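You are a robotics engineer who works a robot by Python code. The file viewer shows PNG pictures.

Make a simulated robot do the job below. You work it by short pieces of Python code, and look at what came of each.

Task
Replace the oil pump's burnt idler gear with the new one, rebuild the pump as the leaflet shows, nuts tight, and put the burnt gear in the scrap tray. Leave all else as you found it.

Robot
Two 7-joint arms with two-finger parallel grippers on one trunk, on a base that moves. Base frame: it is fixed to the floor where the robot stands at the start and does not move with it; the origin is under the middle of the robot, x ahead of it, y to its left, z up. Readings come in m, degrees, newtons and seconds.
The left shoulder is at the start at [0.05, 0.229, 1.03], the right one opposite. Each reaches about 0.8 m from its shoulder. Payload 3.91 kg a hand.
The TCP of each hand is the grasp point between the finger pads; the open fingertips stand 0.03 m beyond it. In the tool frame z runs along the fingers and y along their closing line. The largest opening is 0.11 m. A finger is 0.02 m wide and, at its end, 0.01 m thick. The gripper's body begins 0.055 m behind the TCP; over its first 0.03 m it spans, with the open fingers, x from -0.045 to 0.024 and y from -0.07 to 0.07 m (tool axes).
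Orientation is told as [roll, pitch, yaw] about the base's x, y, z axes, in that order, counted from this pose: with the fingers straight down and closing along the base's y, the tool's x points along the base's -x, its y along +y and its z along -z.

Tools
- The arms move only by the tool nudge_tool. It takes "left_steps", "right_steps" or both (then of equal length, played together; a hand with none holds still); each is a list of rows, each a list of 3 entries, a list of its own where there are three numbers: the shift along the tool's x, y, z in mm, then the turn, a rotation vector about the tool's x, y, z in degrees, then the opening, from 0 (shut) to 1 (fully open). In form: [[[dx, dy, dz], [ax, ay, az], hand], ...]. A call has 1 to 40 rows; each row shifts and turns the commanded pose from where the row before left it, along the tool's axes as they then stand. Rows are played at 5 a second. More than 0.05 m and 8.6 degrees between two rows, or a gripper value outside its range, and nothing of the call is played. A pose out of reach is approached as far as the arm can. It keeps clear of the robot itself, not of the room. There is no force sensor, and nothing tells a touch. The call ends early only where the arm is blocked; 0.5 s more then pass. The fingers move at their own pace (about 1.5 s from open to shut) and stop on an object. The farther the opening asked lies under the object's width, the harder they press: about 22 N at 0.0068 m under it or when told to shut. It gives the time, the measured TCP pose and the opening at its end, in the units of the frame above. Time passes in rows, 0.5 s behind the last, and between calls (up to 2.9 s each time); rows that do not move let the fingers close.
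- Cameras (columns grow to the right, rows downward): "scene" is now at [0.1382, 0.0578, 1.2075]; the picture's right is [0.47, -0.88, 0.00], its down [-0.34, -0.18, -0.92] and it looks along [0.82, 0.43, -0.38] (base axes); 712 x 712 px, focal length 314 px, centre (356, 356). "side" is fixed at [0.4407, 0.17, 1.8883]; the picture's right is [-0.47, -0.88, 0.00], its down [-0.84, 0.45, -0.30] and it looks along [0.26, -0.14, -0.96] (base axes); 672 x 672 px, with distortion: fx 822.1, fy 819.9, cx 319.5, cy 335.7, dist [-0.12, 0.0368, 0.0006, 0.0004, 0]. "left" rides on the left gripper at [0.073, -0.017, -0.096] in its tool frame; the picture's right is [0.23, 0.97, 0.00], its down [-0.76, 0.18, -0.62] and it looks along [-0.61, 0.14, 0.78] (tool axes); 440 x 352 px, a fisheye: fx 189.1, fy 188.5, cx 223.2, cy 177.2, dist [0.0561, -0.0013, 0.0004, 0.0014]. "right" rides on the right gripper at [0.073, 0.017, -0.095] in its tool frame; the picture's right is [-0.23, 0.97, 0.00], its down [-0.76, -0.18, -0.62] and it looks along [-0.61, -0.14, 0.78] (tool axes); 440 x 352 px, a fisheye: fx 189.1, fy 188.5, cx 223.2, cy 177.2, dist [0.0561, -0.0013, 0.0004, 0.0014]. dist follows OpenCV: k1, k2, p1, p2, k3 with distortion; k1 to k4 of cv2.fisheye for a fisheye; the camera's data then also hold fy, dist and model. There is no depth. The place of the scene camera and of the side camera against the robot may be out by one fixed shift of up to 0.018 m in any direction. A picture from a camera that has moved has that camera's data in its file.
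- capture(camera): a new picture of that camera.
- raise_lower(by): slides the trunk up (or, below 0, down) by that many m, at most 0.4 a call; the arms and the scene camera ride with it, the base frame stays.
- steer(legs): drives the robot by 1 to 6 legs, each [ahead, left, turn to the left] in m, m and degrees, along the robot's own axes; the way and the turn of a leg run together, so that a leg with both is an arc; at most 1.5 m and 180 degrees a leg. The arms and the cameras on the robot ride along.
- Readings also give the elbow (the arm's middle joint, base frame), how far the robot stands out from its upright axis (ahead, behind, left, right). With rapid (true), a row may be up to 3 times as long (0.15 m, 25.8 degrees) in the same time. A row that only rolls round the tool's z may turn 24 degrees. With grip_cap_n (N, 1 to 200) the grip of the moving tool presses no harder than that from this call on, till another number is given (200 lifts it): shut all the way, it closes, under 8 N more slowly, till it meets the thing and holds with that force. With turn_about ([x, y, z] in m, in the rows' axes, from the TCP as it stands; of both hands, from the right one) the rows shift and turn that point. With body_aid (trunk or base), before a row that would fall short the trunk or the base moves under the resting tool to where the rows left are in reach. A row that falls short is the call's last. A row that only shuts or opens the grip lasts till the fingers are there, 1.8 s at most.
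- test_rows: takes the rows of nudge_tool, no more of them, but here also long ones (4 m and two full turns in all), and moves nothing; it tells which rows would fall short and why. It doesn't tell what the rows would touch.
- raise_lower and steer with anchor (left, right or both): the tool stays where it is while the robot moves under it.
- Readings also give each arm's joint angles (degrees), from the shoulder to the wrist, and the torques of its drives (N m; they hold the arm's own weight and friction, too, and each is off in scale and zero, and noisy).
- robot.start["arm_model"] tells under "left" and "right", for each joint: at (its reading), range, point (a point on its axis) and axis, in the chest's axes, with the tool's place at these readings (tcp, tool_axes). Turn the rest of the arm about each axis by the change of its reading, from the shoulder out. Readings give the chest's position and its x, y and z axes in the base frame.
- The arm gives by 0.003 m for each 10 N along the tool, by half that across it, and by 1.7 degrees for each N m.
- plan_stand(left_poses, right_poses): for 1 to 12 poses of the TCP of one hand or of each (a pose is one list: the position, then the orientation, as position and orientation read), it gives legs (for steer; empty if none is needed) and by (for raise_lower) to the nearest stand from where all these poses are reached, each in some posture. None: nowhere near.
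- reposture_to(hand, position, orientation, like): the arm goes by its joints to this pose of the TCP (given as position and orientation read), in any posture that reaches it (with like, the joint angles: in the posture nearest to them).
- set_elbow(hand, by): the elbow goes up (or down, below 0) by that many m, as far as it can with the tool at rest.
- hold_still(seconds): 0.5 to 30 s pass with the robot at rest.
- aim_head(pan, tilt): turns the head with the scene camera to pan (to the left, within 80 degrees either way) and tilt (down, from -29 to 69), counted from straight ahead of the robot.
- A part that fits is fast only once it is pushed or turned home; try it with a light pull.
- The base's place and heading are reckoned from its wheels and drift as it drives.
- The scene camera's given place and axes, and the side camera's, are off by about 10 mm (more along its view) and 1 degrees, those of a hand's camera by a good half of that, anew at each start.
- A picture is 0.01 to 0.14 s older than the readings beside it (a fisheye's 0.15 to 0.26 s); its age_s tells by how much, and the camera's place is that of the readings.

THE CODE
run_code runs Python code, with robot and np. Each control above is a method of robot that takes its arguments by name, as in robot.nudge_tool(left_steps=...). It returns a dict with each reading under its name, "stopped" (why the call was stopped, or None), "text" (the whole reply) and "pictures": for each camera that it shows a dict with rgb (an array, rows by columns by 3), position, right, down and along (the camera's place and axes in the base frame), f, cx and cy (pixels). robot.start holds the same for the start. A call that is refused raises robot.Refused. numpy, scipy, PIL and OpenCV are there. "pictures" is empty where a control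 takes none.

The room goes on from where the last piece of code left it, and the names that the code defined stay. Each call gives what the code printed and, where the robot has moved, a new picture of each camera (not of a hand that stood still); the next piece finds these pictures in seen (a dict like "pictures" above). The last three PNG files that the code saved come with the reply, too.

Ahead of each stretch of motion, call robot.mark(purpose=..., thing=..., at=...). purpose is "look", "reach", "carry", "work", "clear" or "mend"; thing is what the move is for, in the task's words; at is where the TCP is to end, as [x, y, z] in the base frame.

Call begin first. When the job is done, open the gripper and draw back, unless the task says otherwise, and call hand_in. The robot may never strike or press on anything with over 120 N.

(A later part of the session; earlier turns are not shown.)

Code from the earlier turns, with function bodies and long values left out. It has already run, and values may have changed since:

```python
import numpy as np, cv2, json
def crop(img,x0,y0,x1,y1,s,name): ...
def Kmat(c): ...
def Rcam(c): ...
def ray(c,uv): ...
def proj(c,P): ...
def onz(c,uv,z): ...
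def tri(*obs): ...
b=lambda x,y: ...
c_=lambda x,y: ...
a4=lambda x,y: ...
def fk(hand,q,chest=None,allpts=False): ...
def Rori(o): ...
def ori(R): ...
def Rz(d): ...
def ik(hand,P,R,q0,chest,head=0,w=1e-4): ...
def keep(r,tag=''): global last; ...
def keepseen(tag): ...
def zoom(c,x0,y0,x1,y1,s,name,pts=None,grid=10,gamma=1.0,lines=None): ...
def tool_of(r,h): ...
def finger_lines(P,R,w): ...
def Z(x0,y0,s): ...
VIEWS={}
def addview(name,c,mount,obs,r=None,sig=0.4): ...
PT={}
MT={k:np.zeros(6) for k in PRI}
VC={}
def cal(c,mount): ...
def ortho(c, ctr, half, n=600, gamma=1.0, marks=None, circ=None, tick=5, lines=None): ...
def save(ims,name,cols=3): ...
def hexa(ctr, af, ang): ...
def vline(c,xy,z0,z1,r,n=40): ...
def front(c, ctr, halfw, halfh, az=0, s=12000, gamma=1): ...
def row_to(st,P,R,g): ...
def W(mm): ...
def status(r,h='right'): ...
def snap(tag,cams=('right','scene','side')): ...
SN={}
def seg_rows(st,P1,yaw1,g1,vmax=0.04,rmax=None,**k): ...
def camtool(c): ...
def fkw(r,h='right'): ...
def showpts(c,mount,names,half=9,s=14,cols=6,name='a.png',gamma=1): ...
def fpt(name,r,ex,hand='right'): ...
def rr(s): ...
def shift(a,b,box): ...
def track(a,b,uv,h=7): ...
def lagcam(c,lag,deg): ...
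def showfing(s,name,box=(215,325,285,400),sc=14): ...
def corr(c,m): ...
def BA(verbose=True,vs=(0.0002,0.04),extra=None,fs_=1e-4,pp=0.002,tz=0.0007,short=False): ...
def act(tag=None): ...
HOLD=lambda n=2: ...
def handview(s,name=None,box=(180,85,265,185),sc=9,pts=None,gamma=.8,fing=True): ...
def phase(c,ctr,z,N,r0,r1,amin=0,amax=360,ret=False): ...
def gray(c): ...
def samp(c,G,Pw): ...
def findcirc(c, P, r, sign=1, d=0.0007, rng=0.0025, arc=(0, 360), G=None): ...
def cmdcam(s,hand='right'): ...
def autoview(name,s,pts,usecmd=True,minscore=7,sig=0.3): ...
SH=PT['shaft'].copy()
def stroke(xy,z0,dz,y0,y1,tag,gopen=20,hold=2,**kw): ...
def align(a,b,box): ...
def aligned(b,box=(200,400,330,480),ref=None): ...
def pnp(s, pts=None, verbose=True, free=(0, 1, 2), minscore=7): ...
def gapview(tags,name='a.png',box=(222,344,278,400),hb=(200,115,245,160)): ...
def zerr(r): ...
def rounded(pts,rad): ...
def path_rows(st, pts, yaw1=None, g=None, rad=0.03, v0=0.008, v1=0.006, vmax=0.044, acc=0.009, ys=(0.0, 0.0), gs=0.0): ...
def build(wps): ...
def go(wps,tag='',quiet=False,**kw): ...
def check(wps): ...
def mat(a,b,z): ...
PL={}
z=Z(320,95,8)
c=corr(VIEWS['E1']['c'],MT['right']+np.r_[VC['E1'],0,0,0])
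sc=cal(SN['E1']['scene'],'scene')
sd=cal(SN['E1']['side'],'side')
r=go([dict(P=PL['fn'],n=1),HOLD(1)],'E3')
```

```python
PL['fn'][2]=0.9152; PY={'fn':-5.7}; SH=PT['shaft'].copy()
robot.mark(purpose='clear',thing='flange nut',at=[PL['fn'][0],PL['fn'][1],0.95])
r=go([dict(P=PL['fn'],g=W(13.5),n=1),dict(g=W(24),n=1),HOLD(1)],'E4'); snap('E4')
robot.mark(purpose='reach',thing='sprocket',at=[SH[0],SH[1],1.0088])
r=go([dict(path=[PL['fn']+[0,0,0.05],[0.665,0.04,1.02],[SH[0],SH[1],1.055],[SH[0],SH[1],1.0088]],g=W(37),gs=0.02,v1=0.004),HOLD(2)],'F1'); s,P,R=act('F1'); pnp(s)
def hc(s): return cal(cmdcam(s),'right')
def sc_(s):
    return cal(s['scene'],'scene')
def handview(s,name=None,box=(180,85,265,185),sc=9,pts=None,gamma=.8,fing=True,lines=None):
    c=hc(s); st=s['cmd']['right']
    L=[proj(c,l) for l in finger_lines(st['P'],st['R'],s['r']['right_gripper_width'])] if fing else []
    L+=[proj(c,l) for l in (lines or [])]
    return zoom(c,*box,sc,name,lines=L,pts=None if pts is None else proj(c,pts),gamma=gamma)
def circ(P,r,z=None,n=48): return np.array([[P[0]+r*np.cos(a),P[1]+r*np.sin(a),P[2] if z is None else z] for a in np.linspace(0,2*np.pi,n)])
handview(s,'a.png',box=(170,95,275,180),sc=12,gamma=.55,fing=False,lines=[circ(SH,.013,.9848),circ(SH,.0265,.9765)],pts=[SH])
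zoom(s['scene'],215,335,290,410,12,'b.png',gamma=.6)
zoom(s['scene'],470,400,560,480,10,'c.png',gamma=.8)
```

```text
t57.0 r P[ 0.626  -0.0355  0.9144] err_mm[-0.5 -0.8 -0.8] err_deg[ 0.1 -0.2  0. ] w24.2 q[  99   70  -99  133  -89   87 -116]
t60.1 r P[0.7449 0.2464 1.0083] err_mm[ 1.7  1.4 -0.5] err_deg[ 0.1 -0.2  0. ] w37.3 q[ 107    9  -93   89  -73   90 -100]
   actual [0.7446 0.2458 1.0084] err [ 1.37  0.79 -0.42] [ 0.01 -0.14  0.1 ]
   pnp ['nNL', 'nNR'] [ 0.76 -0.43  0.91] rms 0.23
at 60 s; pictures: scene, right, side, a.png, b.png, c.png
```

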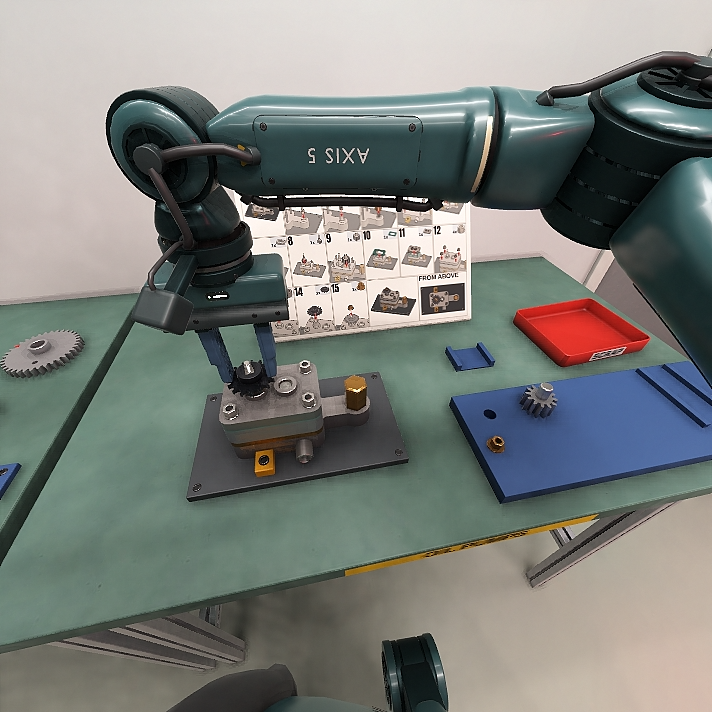

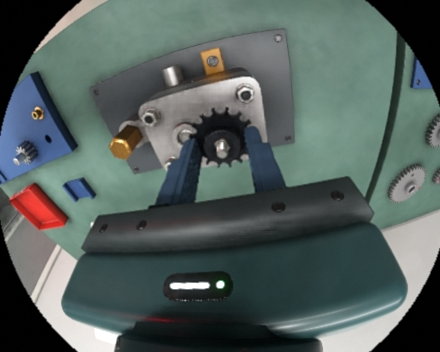

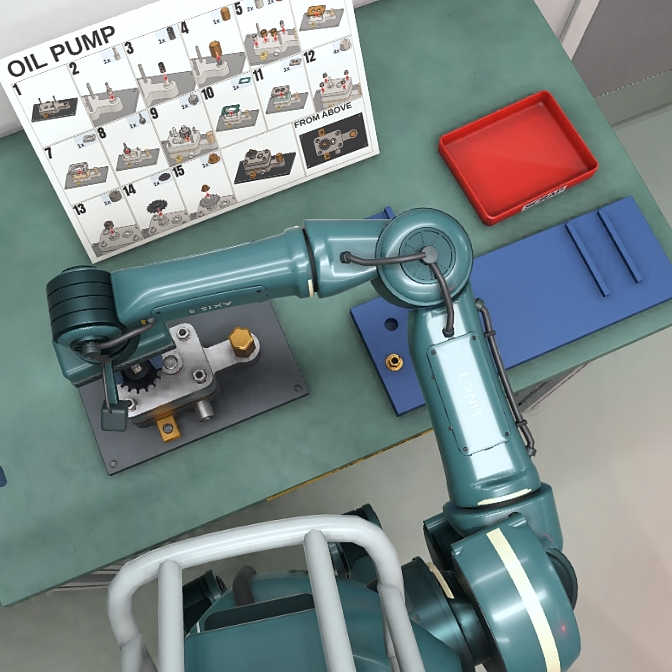

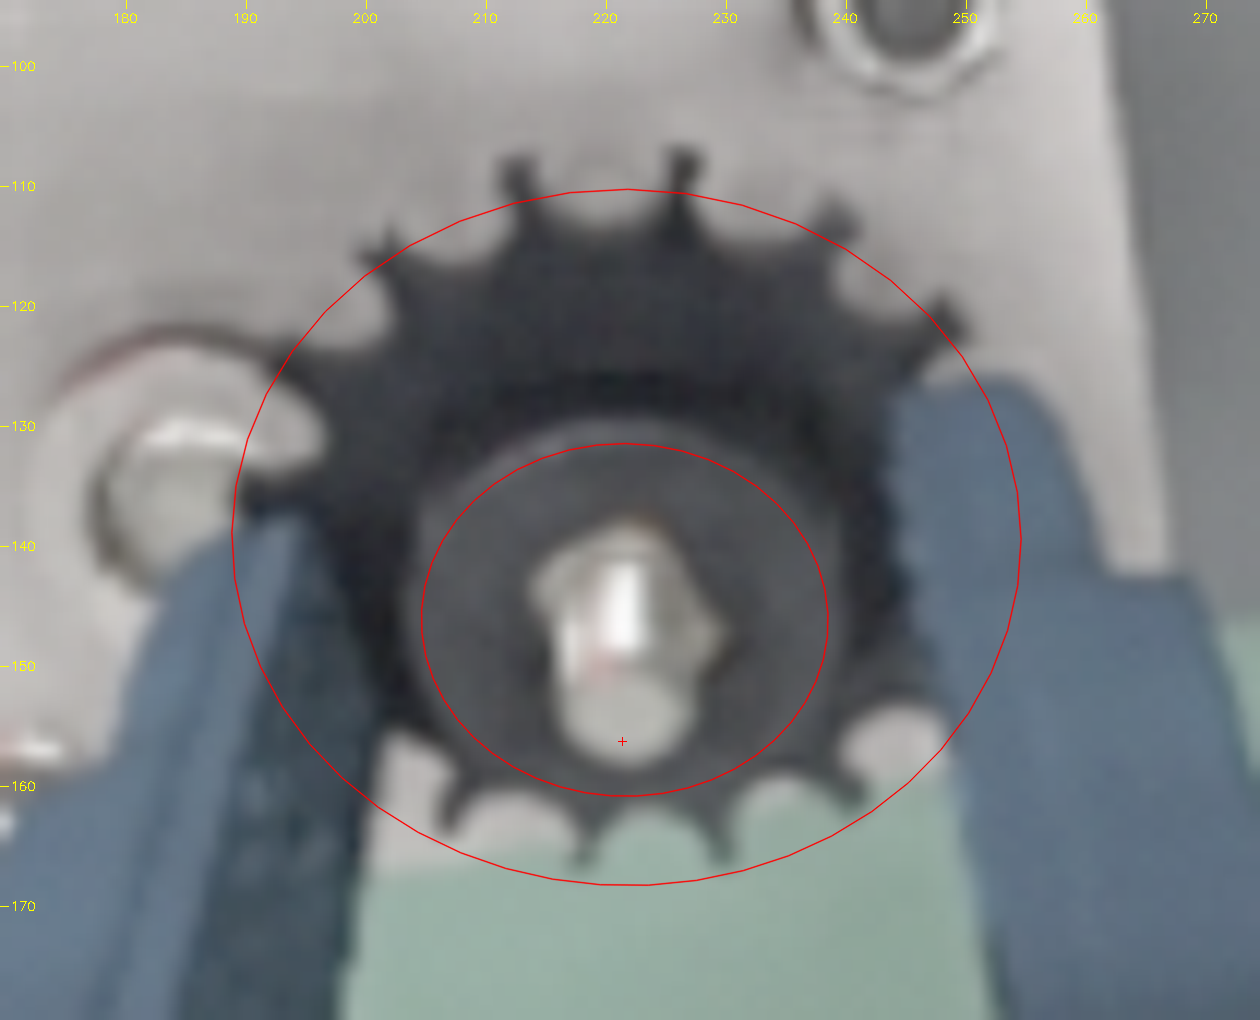

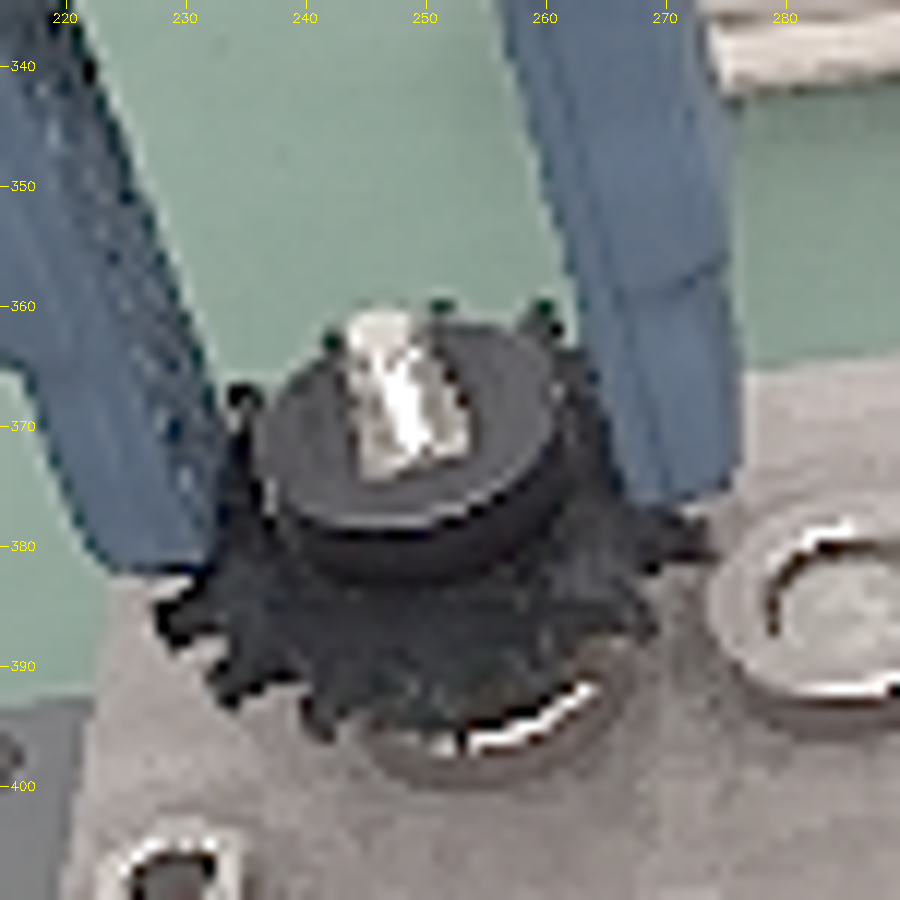

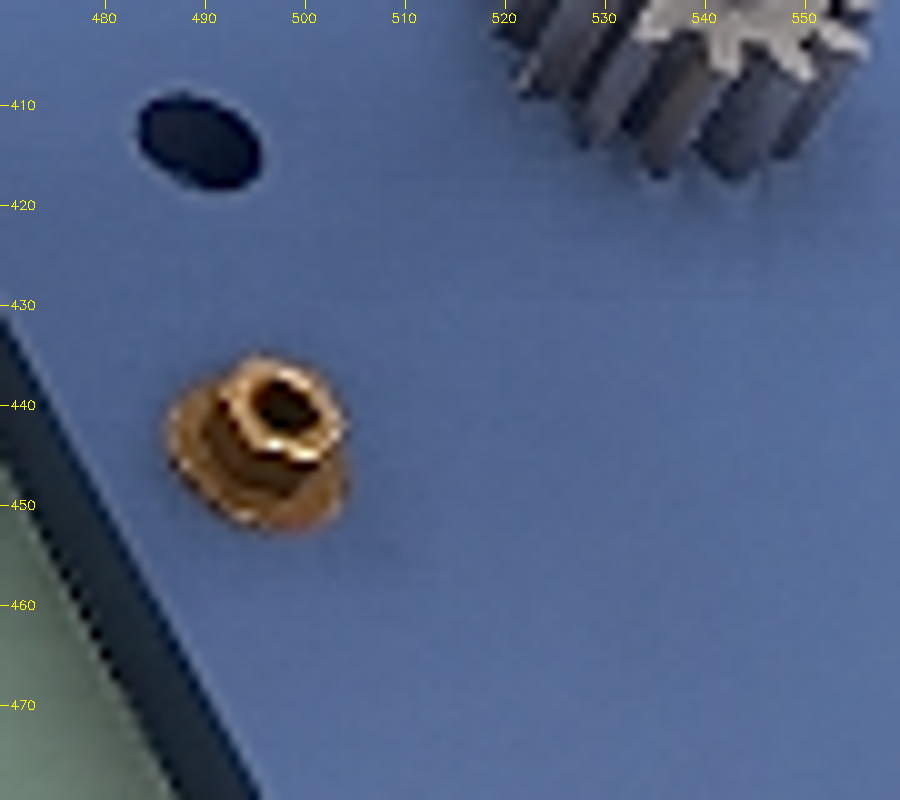

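```python
GR={}; GR['spr']=np.array([SH[0]-0.0007,SH[1]+0.0002,1.0078])
r=go([dict(P=GR['spr'],g=W(30),n=1),dict(g=0,n=1),HOLD(1)],'F2'); s,P,R=act('F2'); pnp(s)
robot.mark(purpose='carry',thing='sprocket',at=list(mat(0.175,0.112,0.915)))
r=go([dict(P=GR['spr']+[0,0,0.036],n=6),HOLD(2)],'F3'); s,P,R=act('F3'); pnp(s)
save([handview(SN[t],box=(180,95,265,180),sc=8,gamma=.55,fing=False) for t in('F2','F3')],'a.png')
zoom(s['scene'],210,315,300,410,11,'b.png',gamma=.6)
```

```text
t61.0 r P[0.7435 0.2458 1.0068] err_mm[ 1.   0.6 -1. ] err_deg[ 0.1 -0.2  0. ] w27.0 q[ 107    9  -93   89  -73   90 -100]
   actual [0.7455 0.2449 1.0071] err [ 3.   -0.33 -0.74] [ 0.01 -0.21  0.15]
   pnp ['nNL', 'nNR'] [ 1.49 -0.29  1.04] rms 0.17
t62.7 r P[0.7432 0.2454 1.0444] err_mm[0.7 0.2 0.6] err_deg[ 0.1 -0.2  0. ] w27.0 q[ 110    9  -90   87  -71   94 -101]
   actual [0.744  0.2449 1.0438] err [ 1.46 -0.29  0.02] [ 0.03 -0.26  0.08]
   pnp ['nNL', 'nNR', 'nFR'] [0.32 0.08 0.94] rms 0.21
at 63 s; pictures: scene, right, side, a.png, b.png
```

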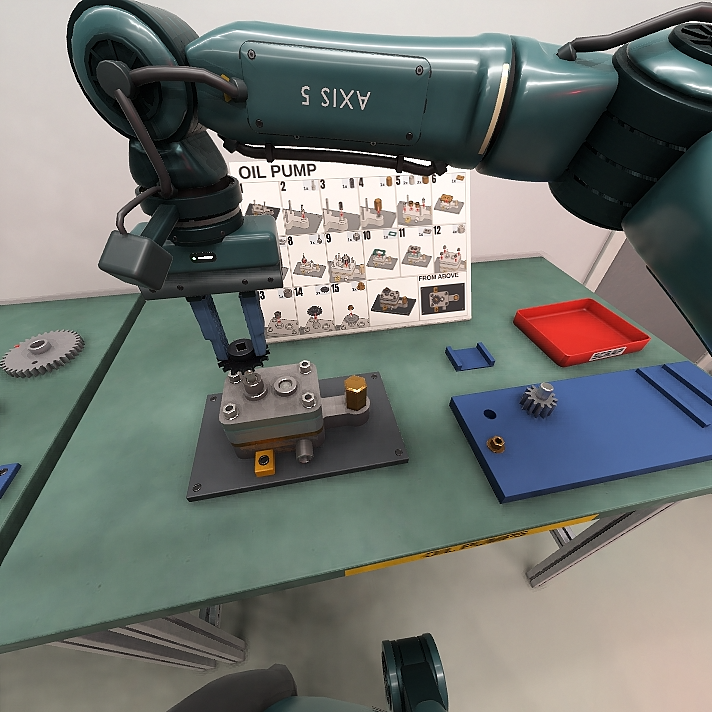

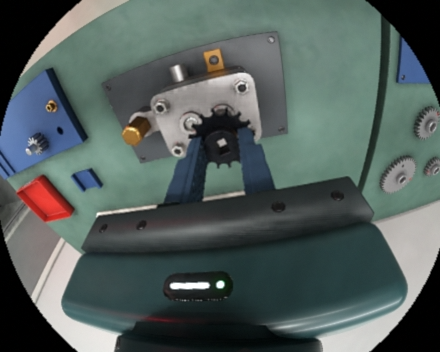

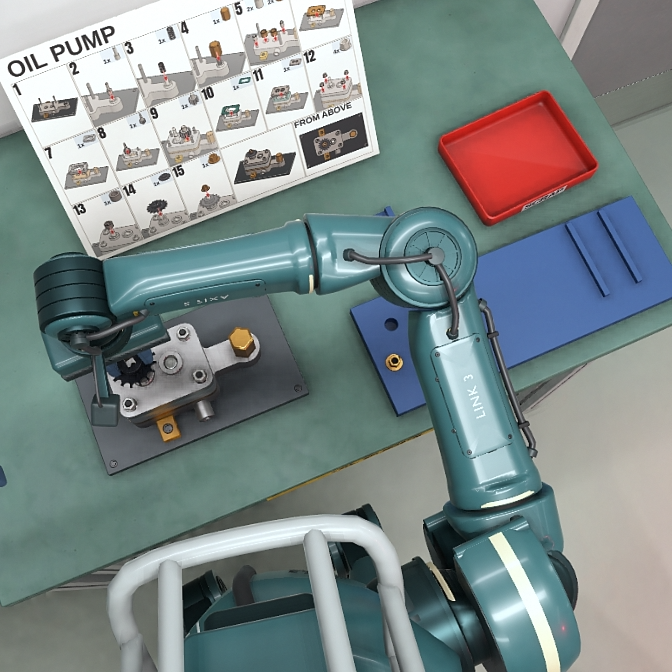

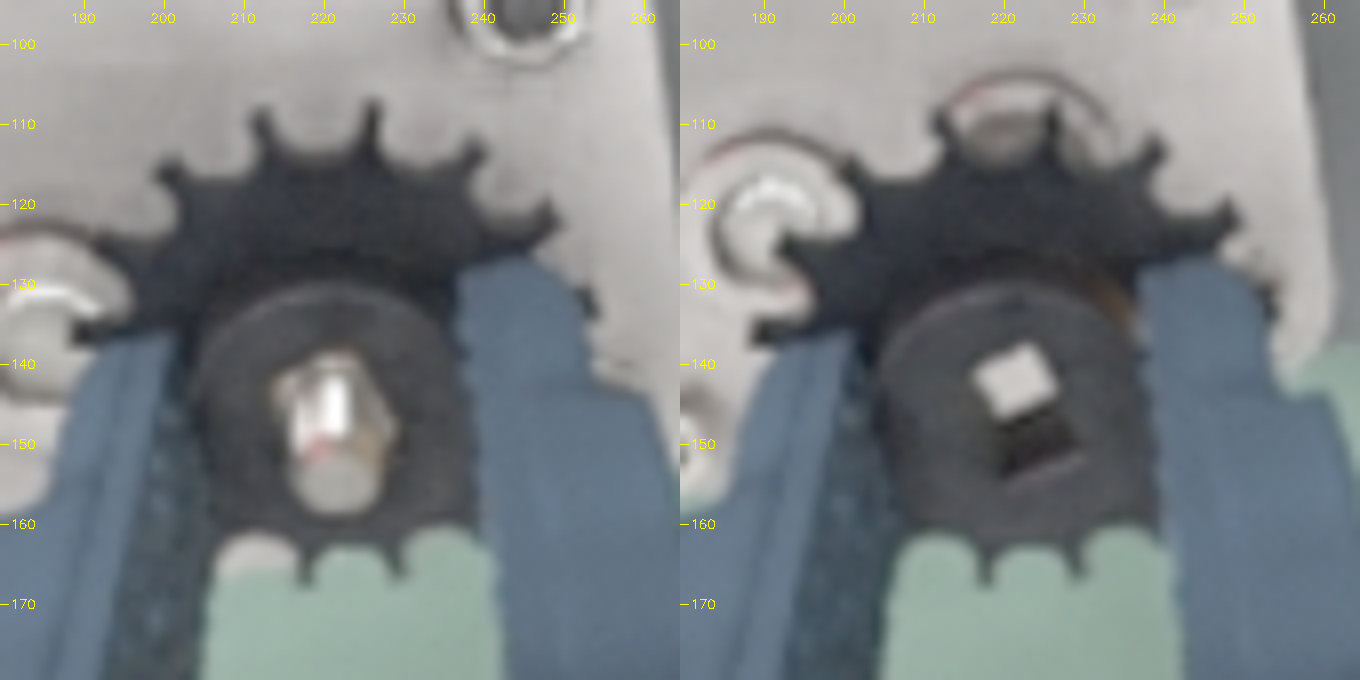

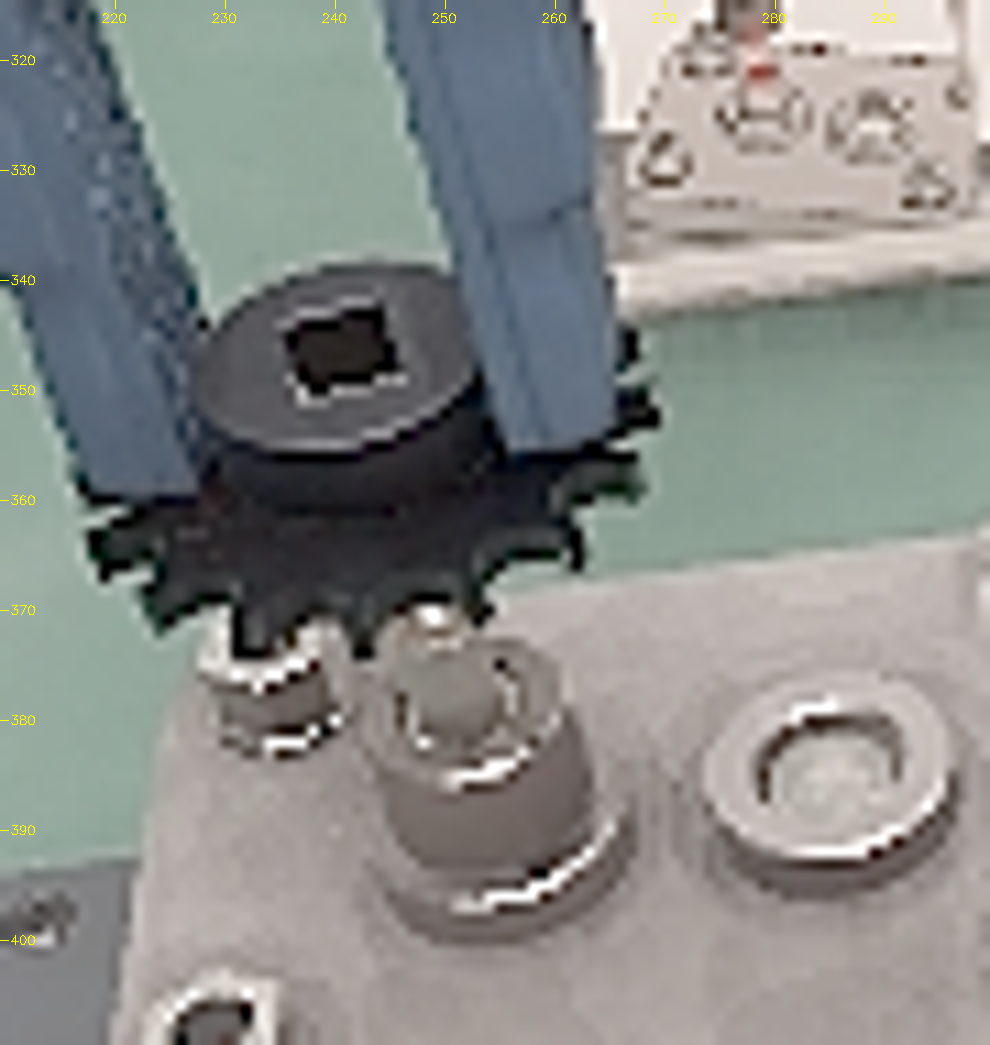

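```python
PL['spr']=mat(0.178,0.108,0.9142); PY['spr']=-5.7
wp=[dict(path=[[SH[0]-0.004,SH[1]-0.05,1.05],PL['spr']+[0.005,0.03,0.085],PL['spr']+[0,0,0.03],PL['spr']],v1=0.003),HOLD(1)]
check(wp)
r=go(wp,'F4'); print(zerr(r),r['right_joint torques']); s,P,R=act('F4')
save([handview(SN[t],box=(180,95,265,180),sc=8,gamma=.55,fing=False) for t in('F3','F4')],'a.png')
sc=sc_(SN['F3']); sd=cal(SN['F4']['side'],'side')
save([front(sc_(s),[*SH[:2],0.97],0.03,0.035,az=6,s=11000,gamma=.8),ortho(sd,[*SH[:2],0.9725],0.025,770,gamma=1.3,circ=[0.01])],'b.png')
```

```text
17 rows every row is in reach
t66.4 r P[ 0.6625 -0.1922  0.9154] err_mm[1.6 0.3 1.2] err_deg[-0.  -0.4  0.1] w27.0 q[  96   84  -96  112  -89   90 -151]
[1.2    1.9244 2.3837] [2.49, -1.41, 3.17, -0.03, 0.03, -0.17, -0.05]
   actual [ 0.6626 -0.1926  0.9161] err [ 1.63 -0.14  1.92] [-0.05 -0.24  0.11]
at 66 s; pictures: scene, right, side, a.png, b.png
```

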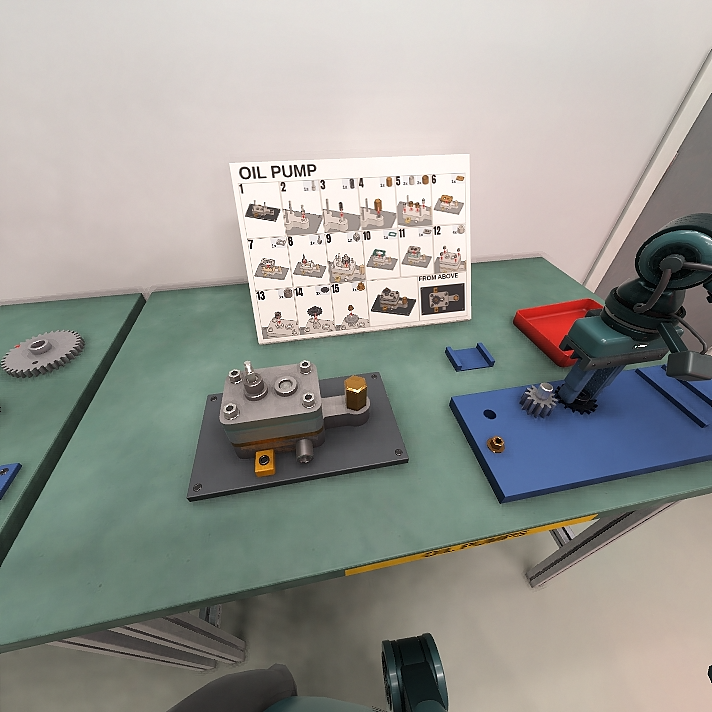

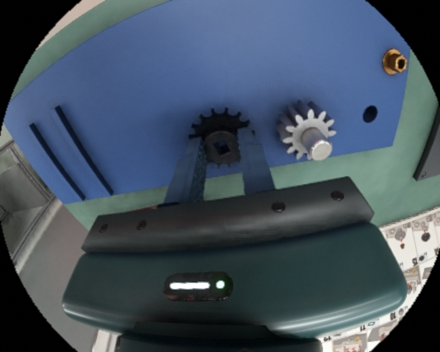

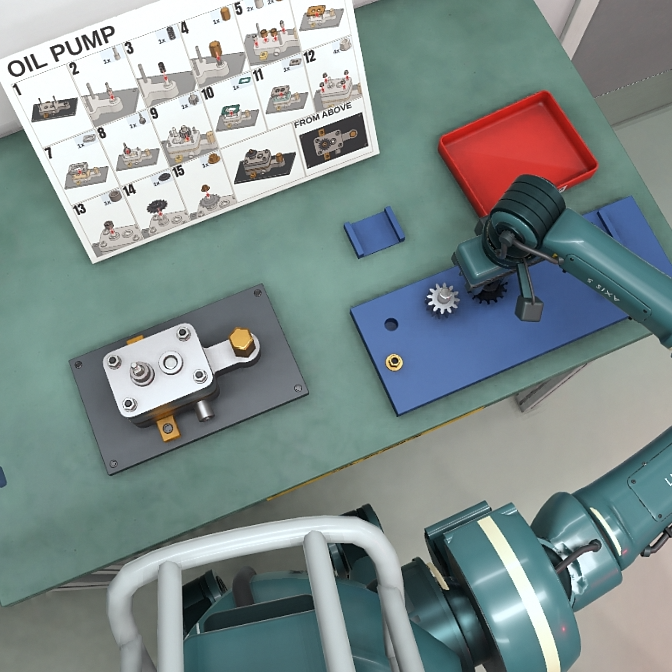

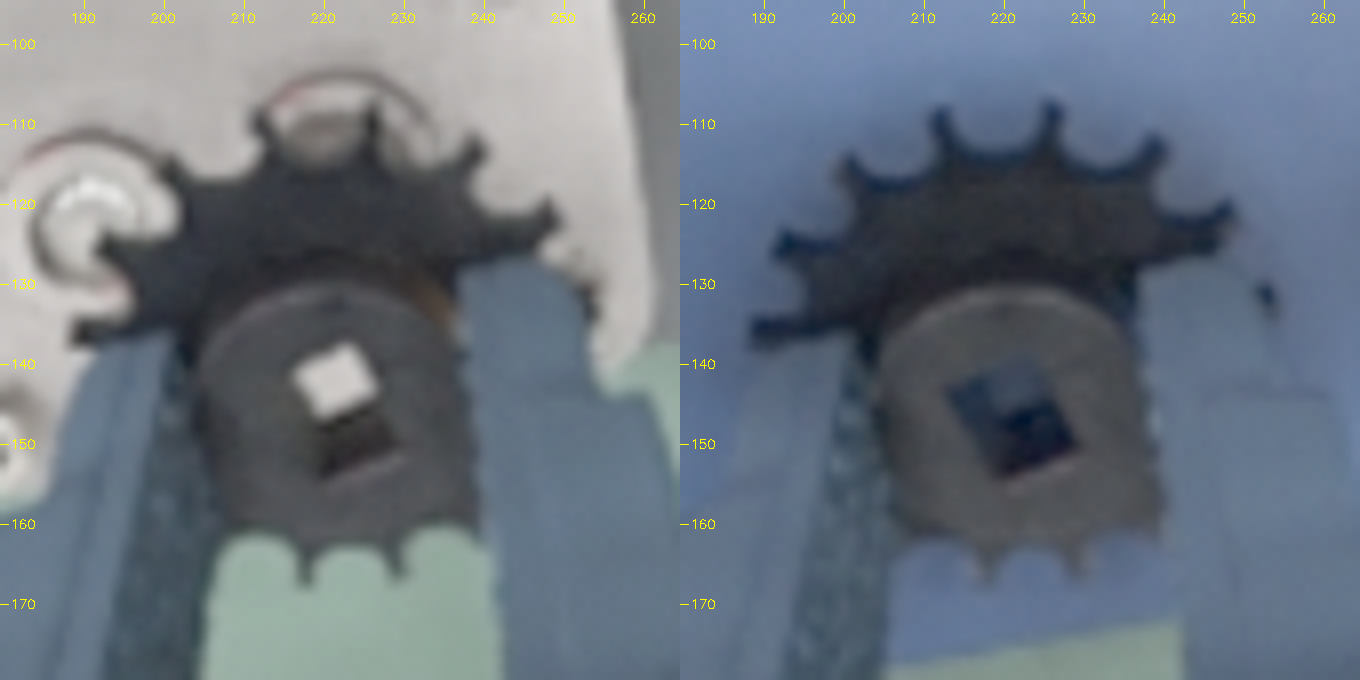

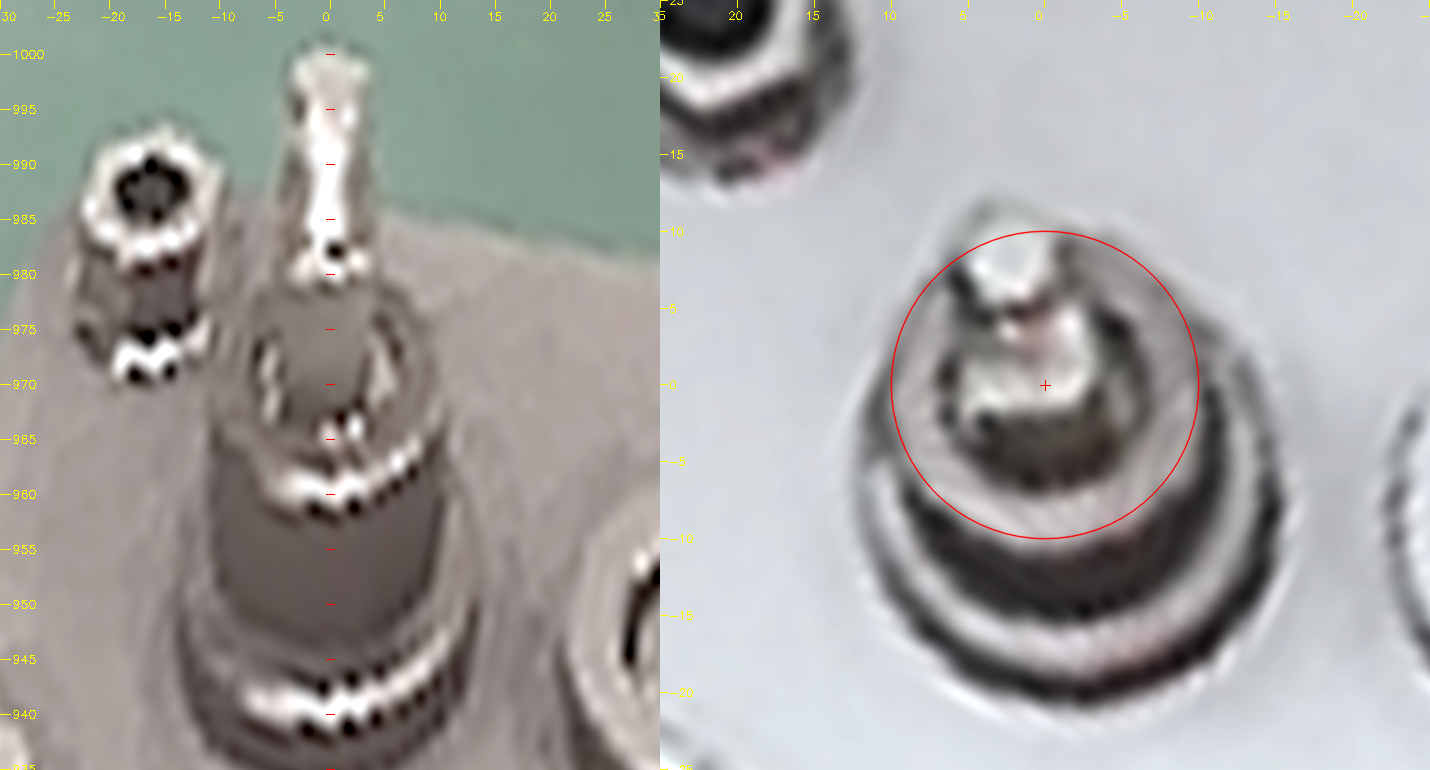

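```python
PL['spr'][2]=0.9162
robot.mark(purpose='clear',thing='sprocket',at=[PL['spr'][0],PL['spr'][1],0.97])
r=go([dict(P=PL['spr'],g=W(28),n=1),dict(g=W(36),n=1),HOLD(1)],'F5'); snap('F5')
GR['spc']=np.array([SH[0]-0.0007,SH[1]+0.0002,0.9895])
robot.mark(purpose='reach',thing='spacer',at=list(GR['spc']))
r=go([dict(path=[PL['spr']+[0,0,0.075],[0.70,0.05,1.03],[*GR['spc'][:2],1.055],GR['spc']],g=W(31),gs=0.05,v1=0.004),HOLD(2)],'G1'); s,P,R=act('G1'); pnp(s)
handview(s,'a.png',box=(175,105,270,185),sc=12,gamma=.9,fing=False,lines=[circ(SH,.0105,.971)],pts=[SH])
c=hc(SN['F5']); zoom(SN['F5']['right'],265,35,420,175,8,'b.png',pts=proj(c,[PT[p] for p in PT]))
```

```text
t67.3 r P[ 0.6632 -0.193   0.9143] err_mm[ 2.3 -0.5 -1.9] err_deg[-0.  -0.3  0. ] w36.0 q[  96   84  -96  112  -89   90 -151]
t71.2 r P[0.7428 0.2456 0.9891] err_mm[ 0.3  0.4 -0.4] err_deg[-0.  -0.2  0.1] w31.1 q[106  10 -94  90 -75  88 -99]
   actual [0.744  0.2459 0.9881] err [ 1.51  0.66 -1.44] [-0.03 -0.12  0.04]
   pnp ['nNL', 'nNR'] [-0.02 -0.48  1.16] rms 0.10
at 71 s; pictures: scene, right, side, a.png, b.png
```

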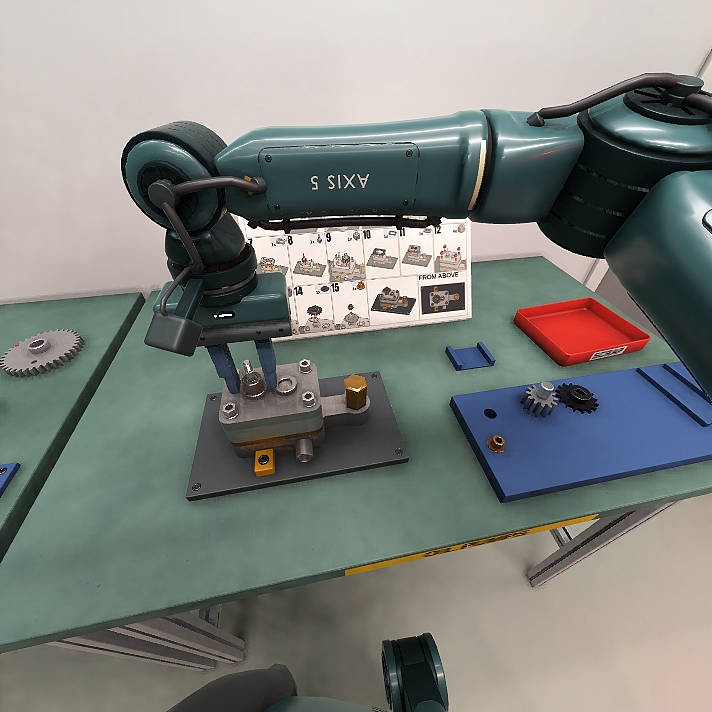

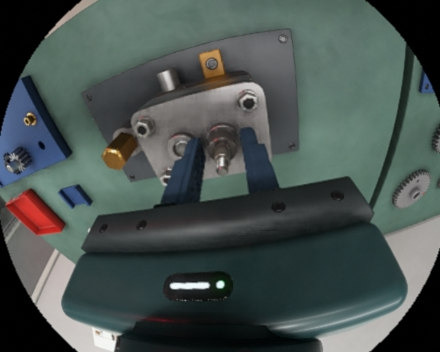

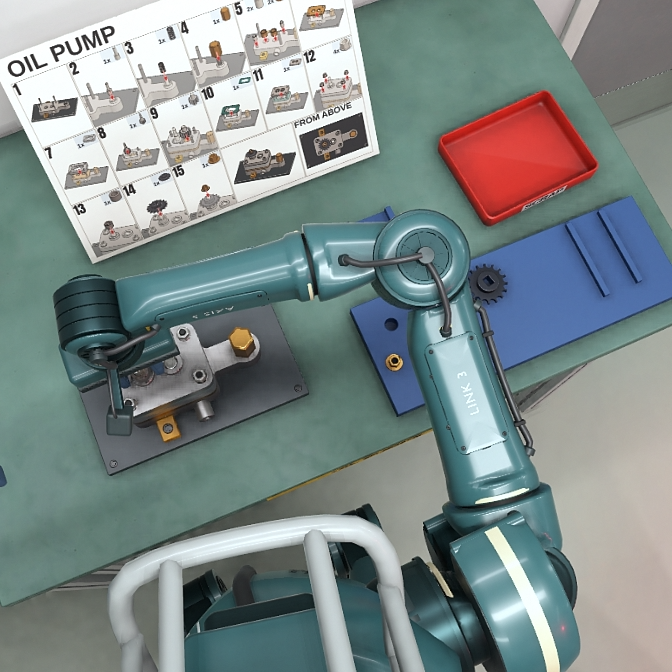

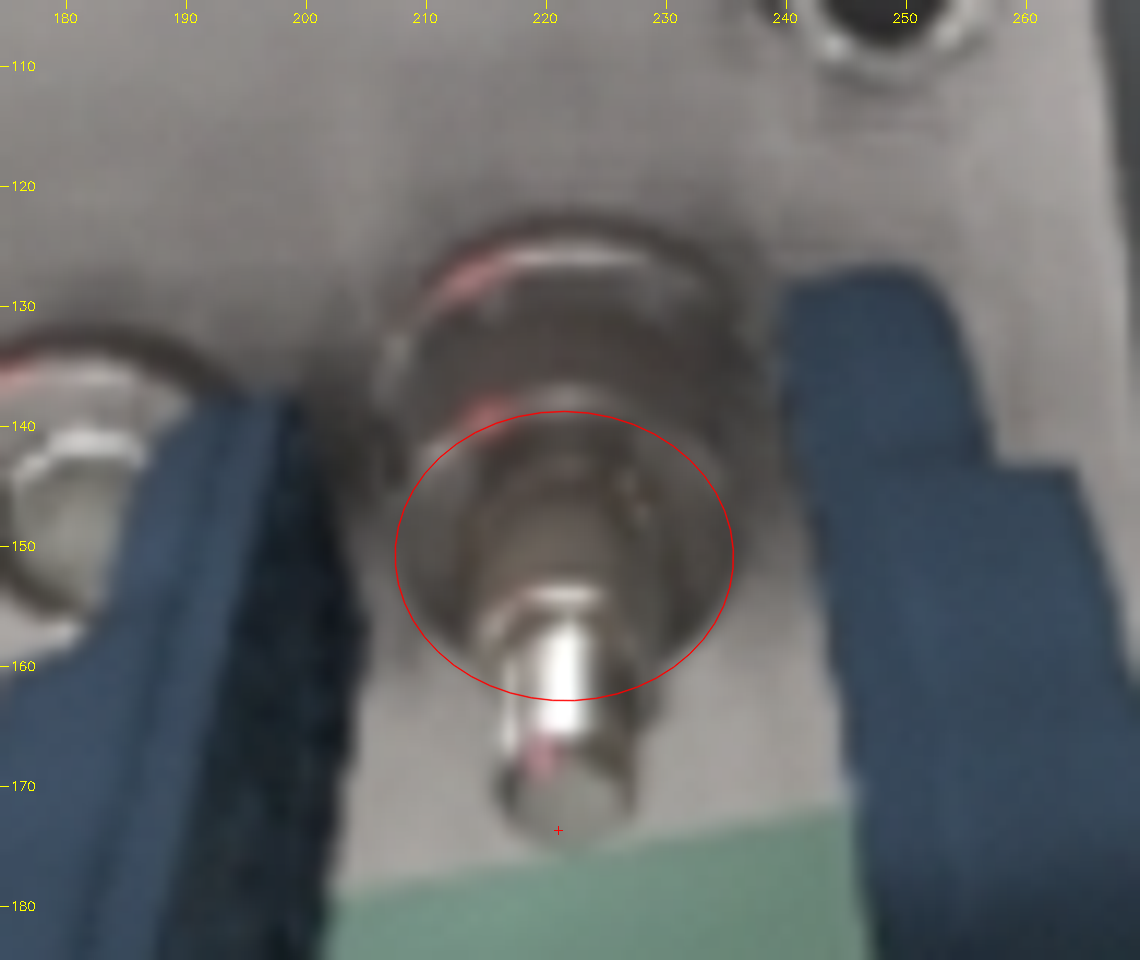

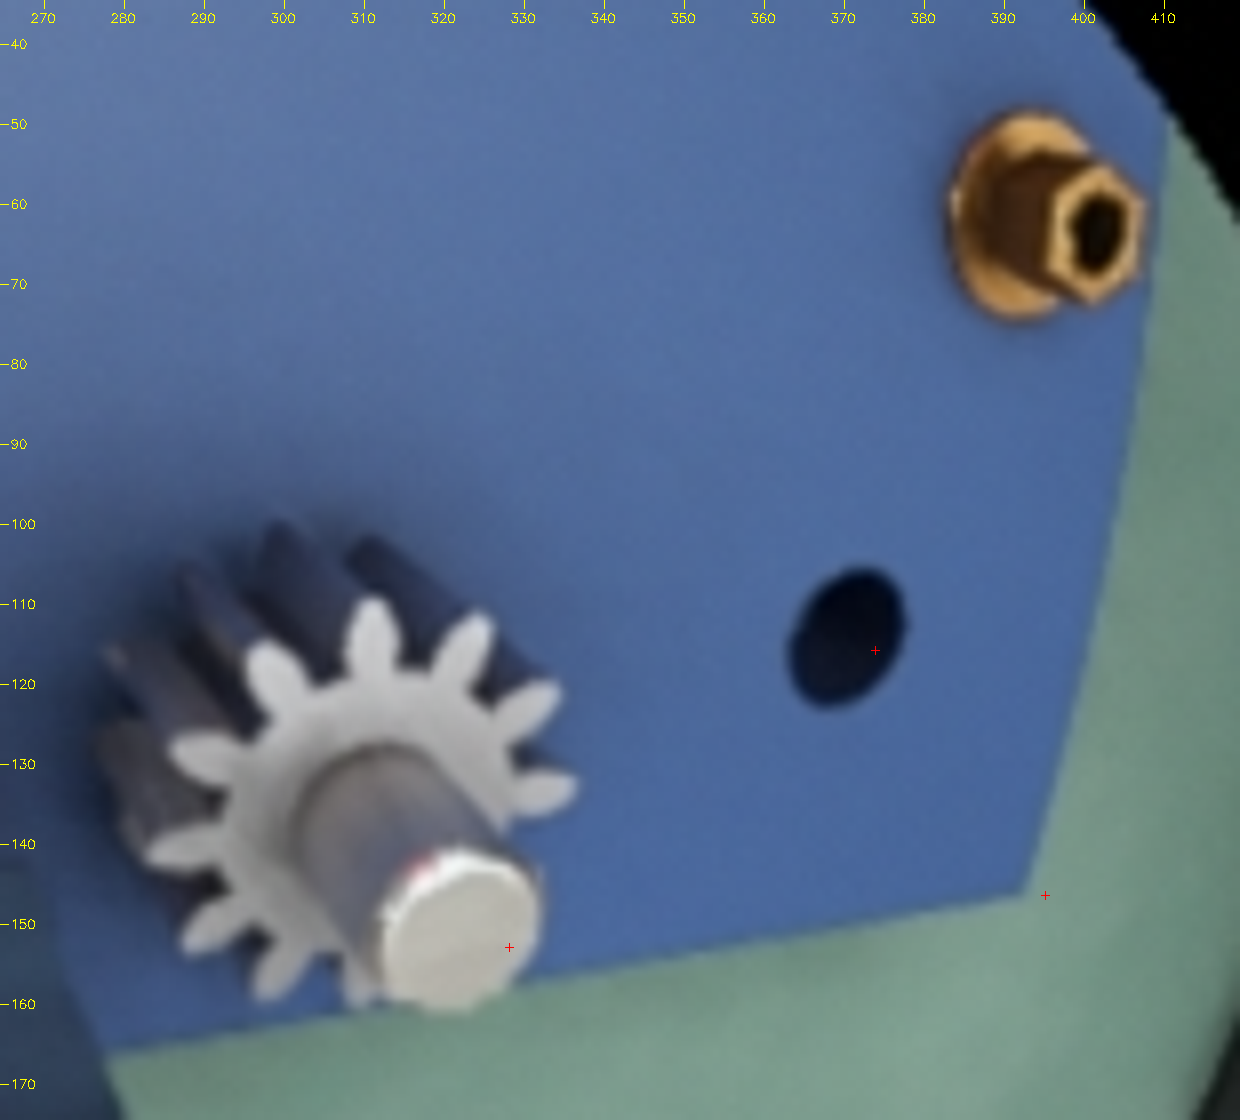

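```python
r=go([dict(g=0,n=1),HOLD(1)],'G2'); snap('G2')
PL['spc']=mat(0.070,0.058,0.9148); PY['spc']=-5.7
robot.mark(purpose='carry',thing='spacer',at=list(PL['spc']))
r=go([dict(P=GR['spc']+[0,0,0.05],n=6)],'G3'); print(zerr(r)); s=snap('G3')
assert r['right_gripper_width']>0.018 and not r['stopped']
r=go([dict(path=[GR['spc']+[0,0,0.068],[0.665,0.03,1.01],PL['spc']+[0,0,0.05],PL['spc']],v1=0.003),HOLD(1)],'G4'); print(zerr(r),r['right_joint torques']); s,P,R=act('G4')
save([handview(SN[t],box=(185,105,260,180),sc=7,gamma=.8,fing=False) for t in('G2','G3','G4')],'a.png')
z=Z(265,35,8); c0=cmdcam(SN['F5']); addview('F5',c0,'right',{'gear':z(460,932),'hole':z(847,638),'mFL':z(1026,894)},r=dict(SN['F5']['r'],camR=c0))
BA(vs=(0.0008,0.12),short=True); print({k:np.round(VC[k][:3]*1000,1) for k in('E1','F5')},PT['gear'])
sd=cal(SN['G4']['side'],'side')
save([ortho(sd,PT[k],0.015,380,lines=[hexa(PT[k],0.013,84.3)]) for k in ['nNL','nNR','nFR','nFL']],'b.png',4)
zoom(s['scene'],205,345,335,445,10,'c.png')
```

```text
t72.2 r P[0.7428 0.2457 0.9893] err_mm[ 0.3  0.5 -0.2] err_deg[-0.  -0.2  0.1] w20.7 q[106  10 -94  90 -75  88 -99]
t73.8 r P[0.7423 0.2439 1.0378] err_mm[-0.2 -1.3 -1.7] err_deg[-0.  -0.2  0.1] w20.7 q[ 110    9  -91   87  -71   94 -101]
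[-1.7    -1.2954 -1.1877]
t76.9 r P[ 0.6219 -0.0788  0.9131] err_mm[ 0.8  1.5 -1.7] err_deg[-0.  -0.1  0.1] w20.7 q[  96   79  -96  132  -89   89 -126]
[-1.7    -1.6665 -1.607 ] [5.28, -0.63, 4.98, 0.45, 0.02, 0.01, 0.06]
   actual [ 0.6225 -0.0795  0.9131] err [ 1.43  0.85 -1.67] [-0.03 -0.01  0.1 ]
side [-2.891  -7.0235 13.0562] [-1.1657  0.0714  0.3834] [-0.      0.0001  0.0003]
scene [  8.773  -15.3068  15.6672] [-0.7614 -0.0146 -0.2956] [ 0.      0.0003 -0.0076]
scene0 [ 14.8209 -14.2443  16.1196] [-0.7712 -0.5849  0.0032] [ 0.     -0.0001 -0.0002]
right [ 1.4736  7.7697 -3.6133] [-0.2182 -0.1249 -0.2685] [-0.     -0.0003 -0.0001]
left [-3.6412  0.4787  4.542 ] [0.1133 0.7832 0.2231] [ 0.     -0.0003  0.0001]
hole [ 0.6743 -0.0553  0.8799] [0.6 0.6 1. ]
nNL [0.7182 0.2737 0.9578] [0.4 0.4 0.9]
shaft [0.7435 0.2451 0.9981] [0.4 0.3 0.9]
cost 90.1 [0.0092 0.0301] {'A1': np.float64(2.8124634204979446), 'A2': np.float64(1.2726790270163626)} studs [87.1, 87.0, 55.6, 55.4]
{'E1': array([ 0.6, -0.1, -0.7]), 'F5': array([ 1.6,  0.7, -0.4])} [ 0.6677 -0.1248  0.9228]
at 77 s; pictures: scene, right, side, a.png, b.png, c.png
```

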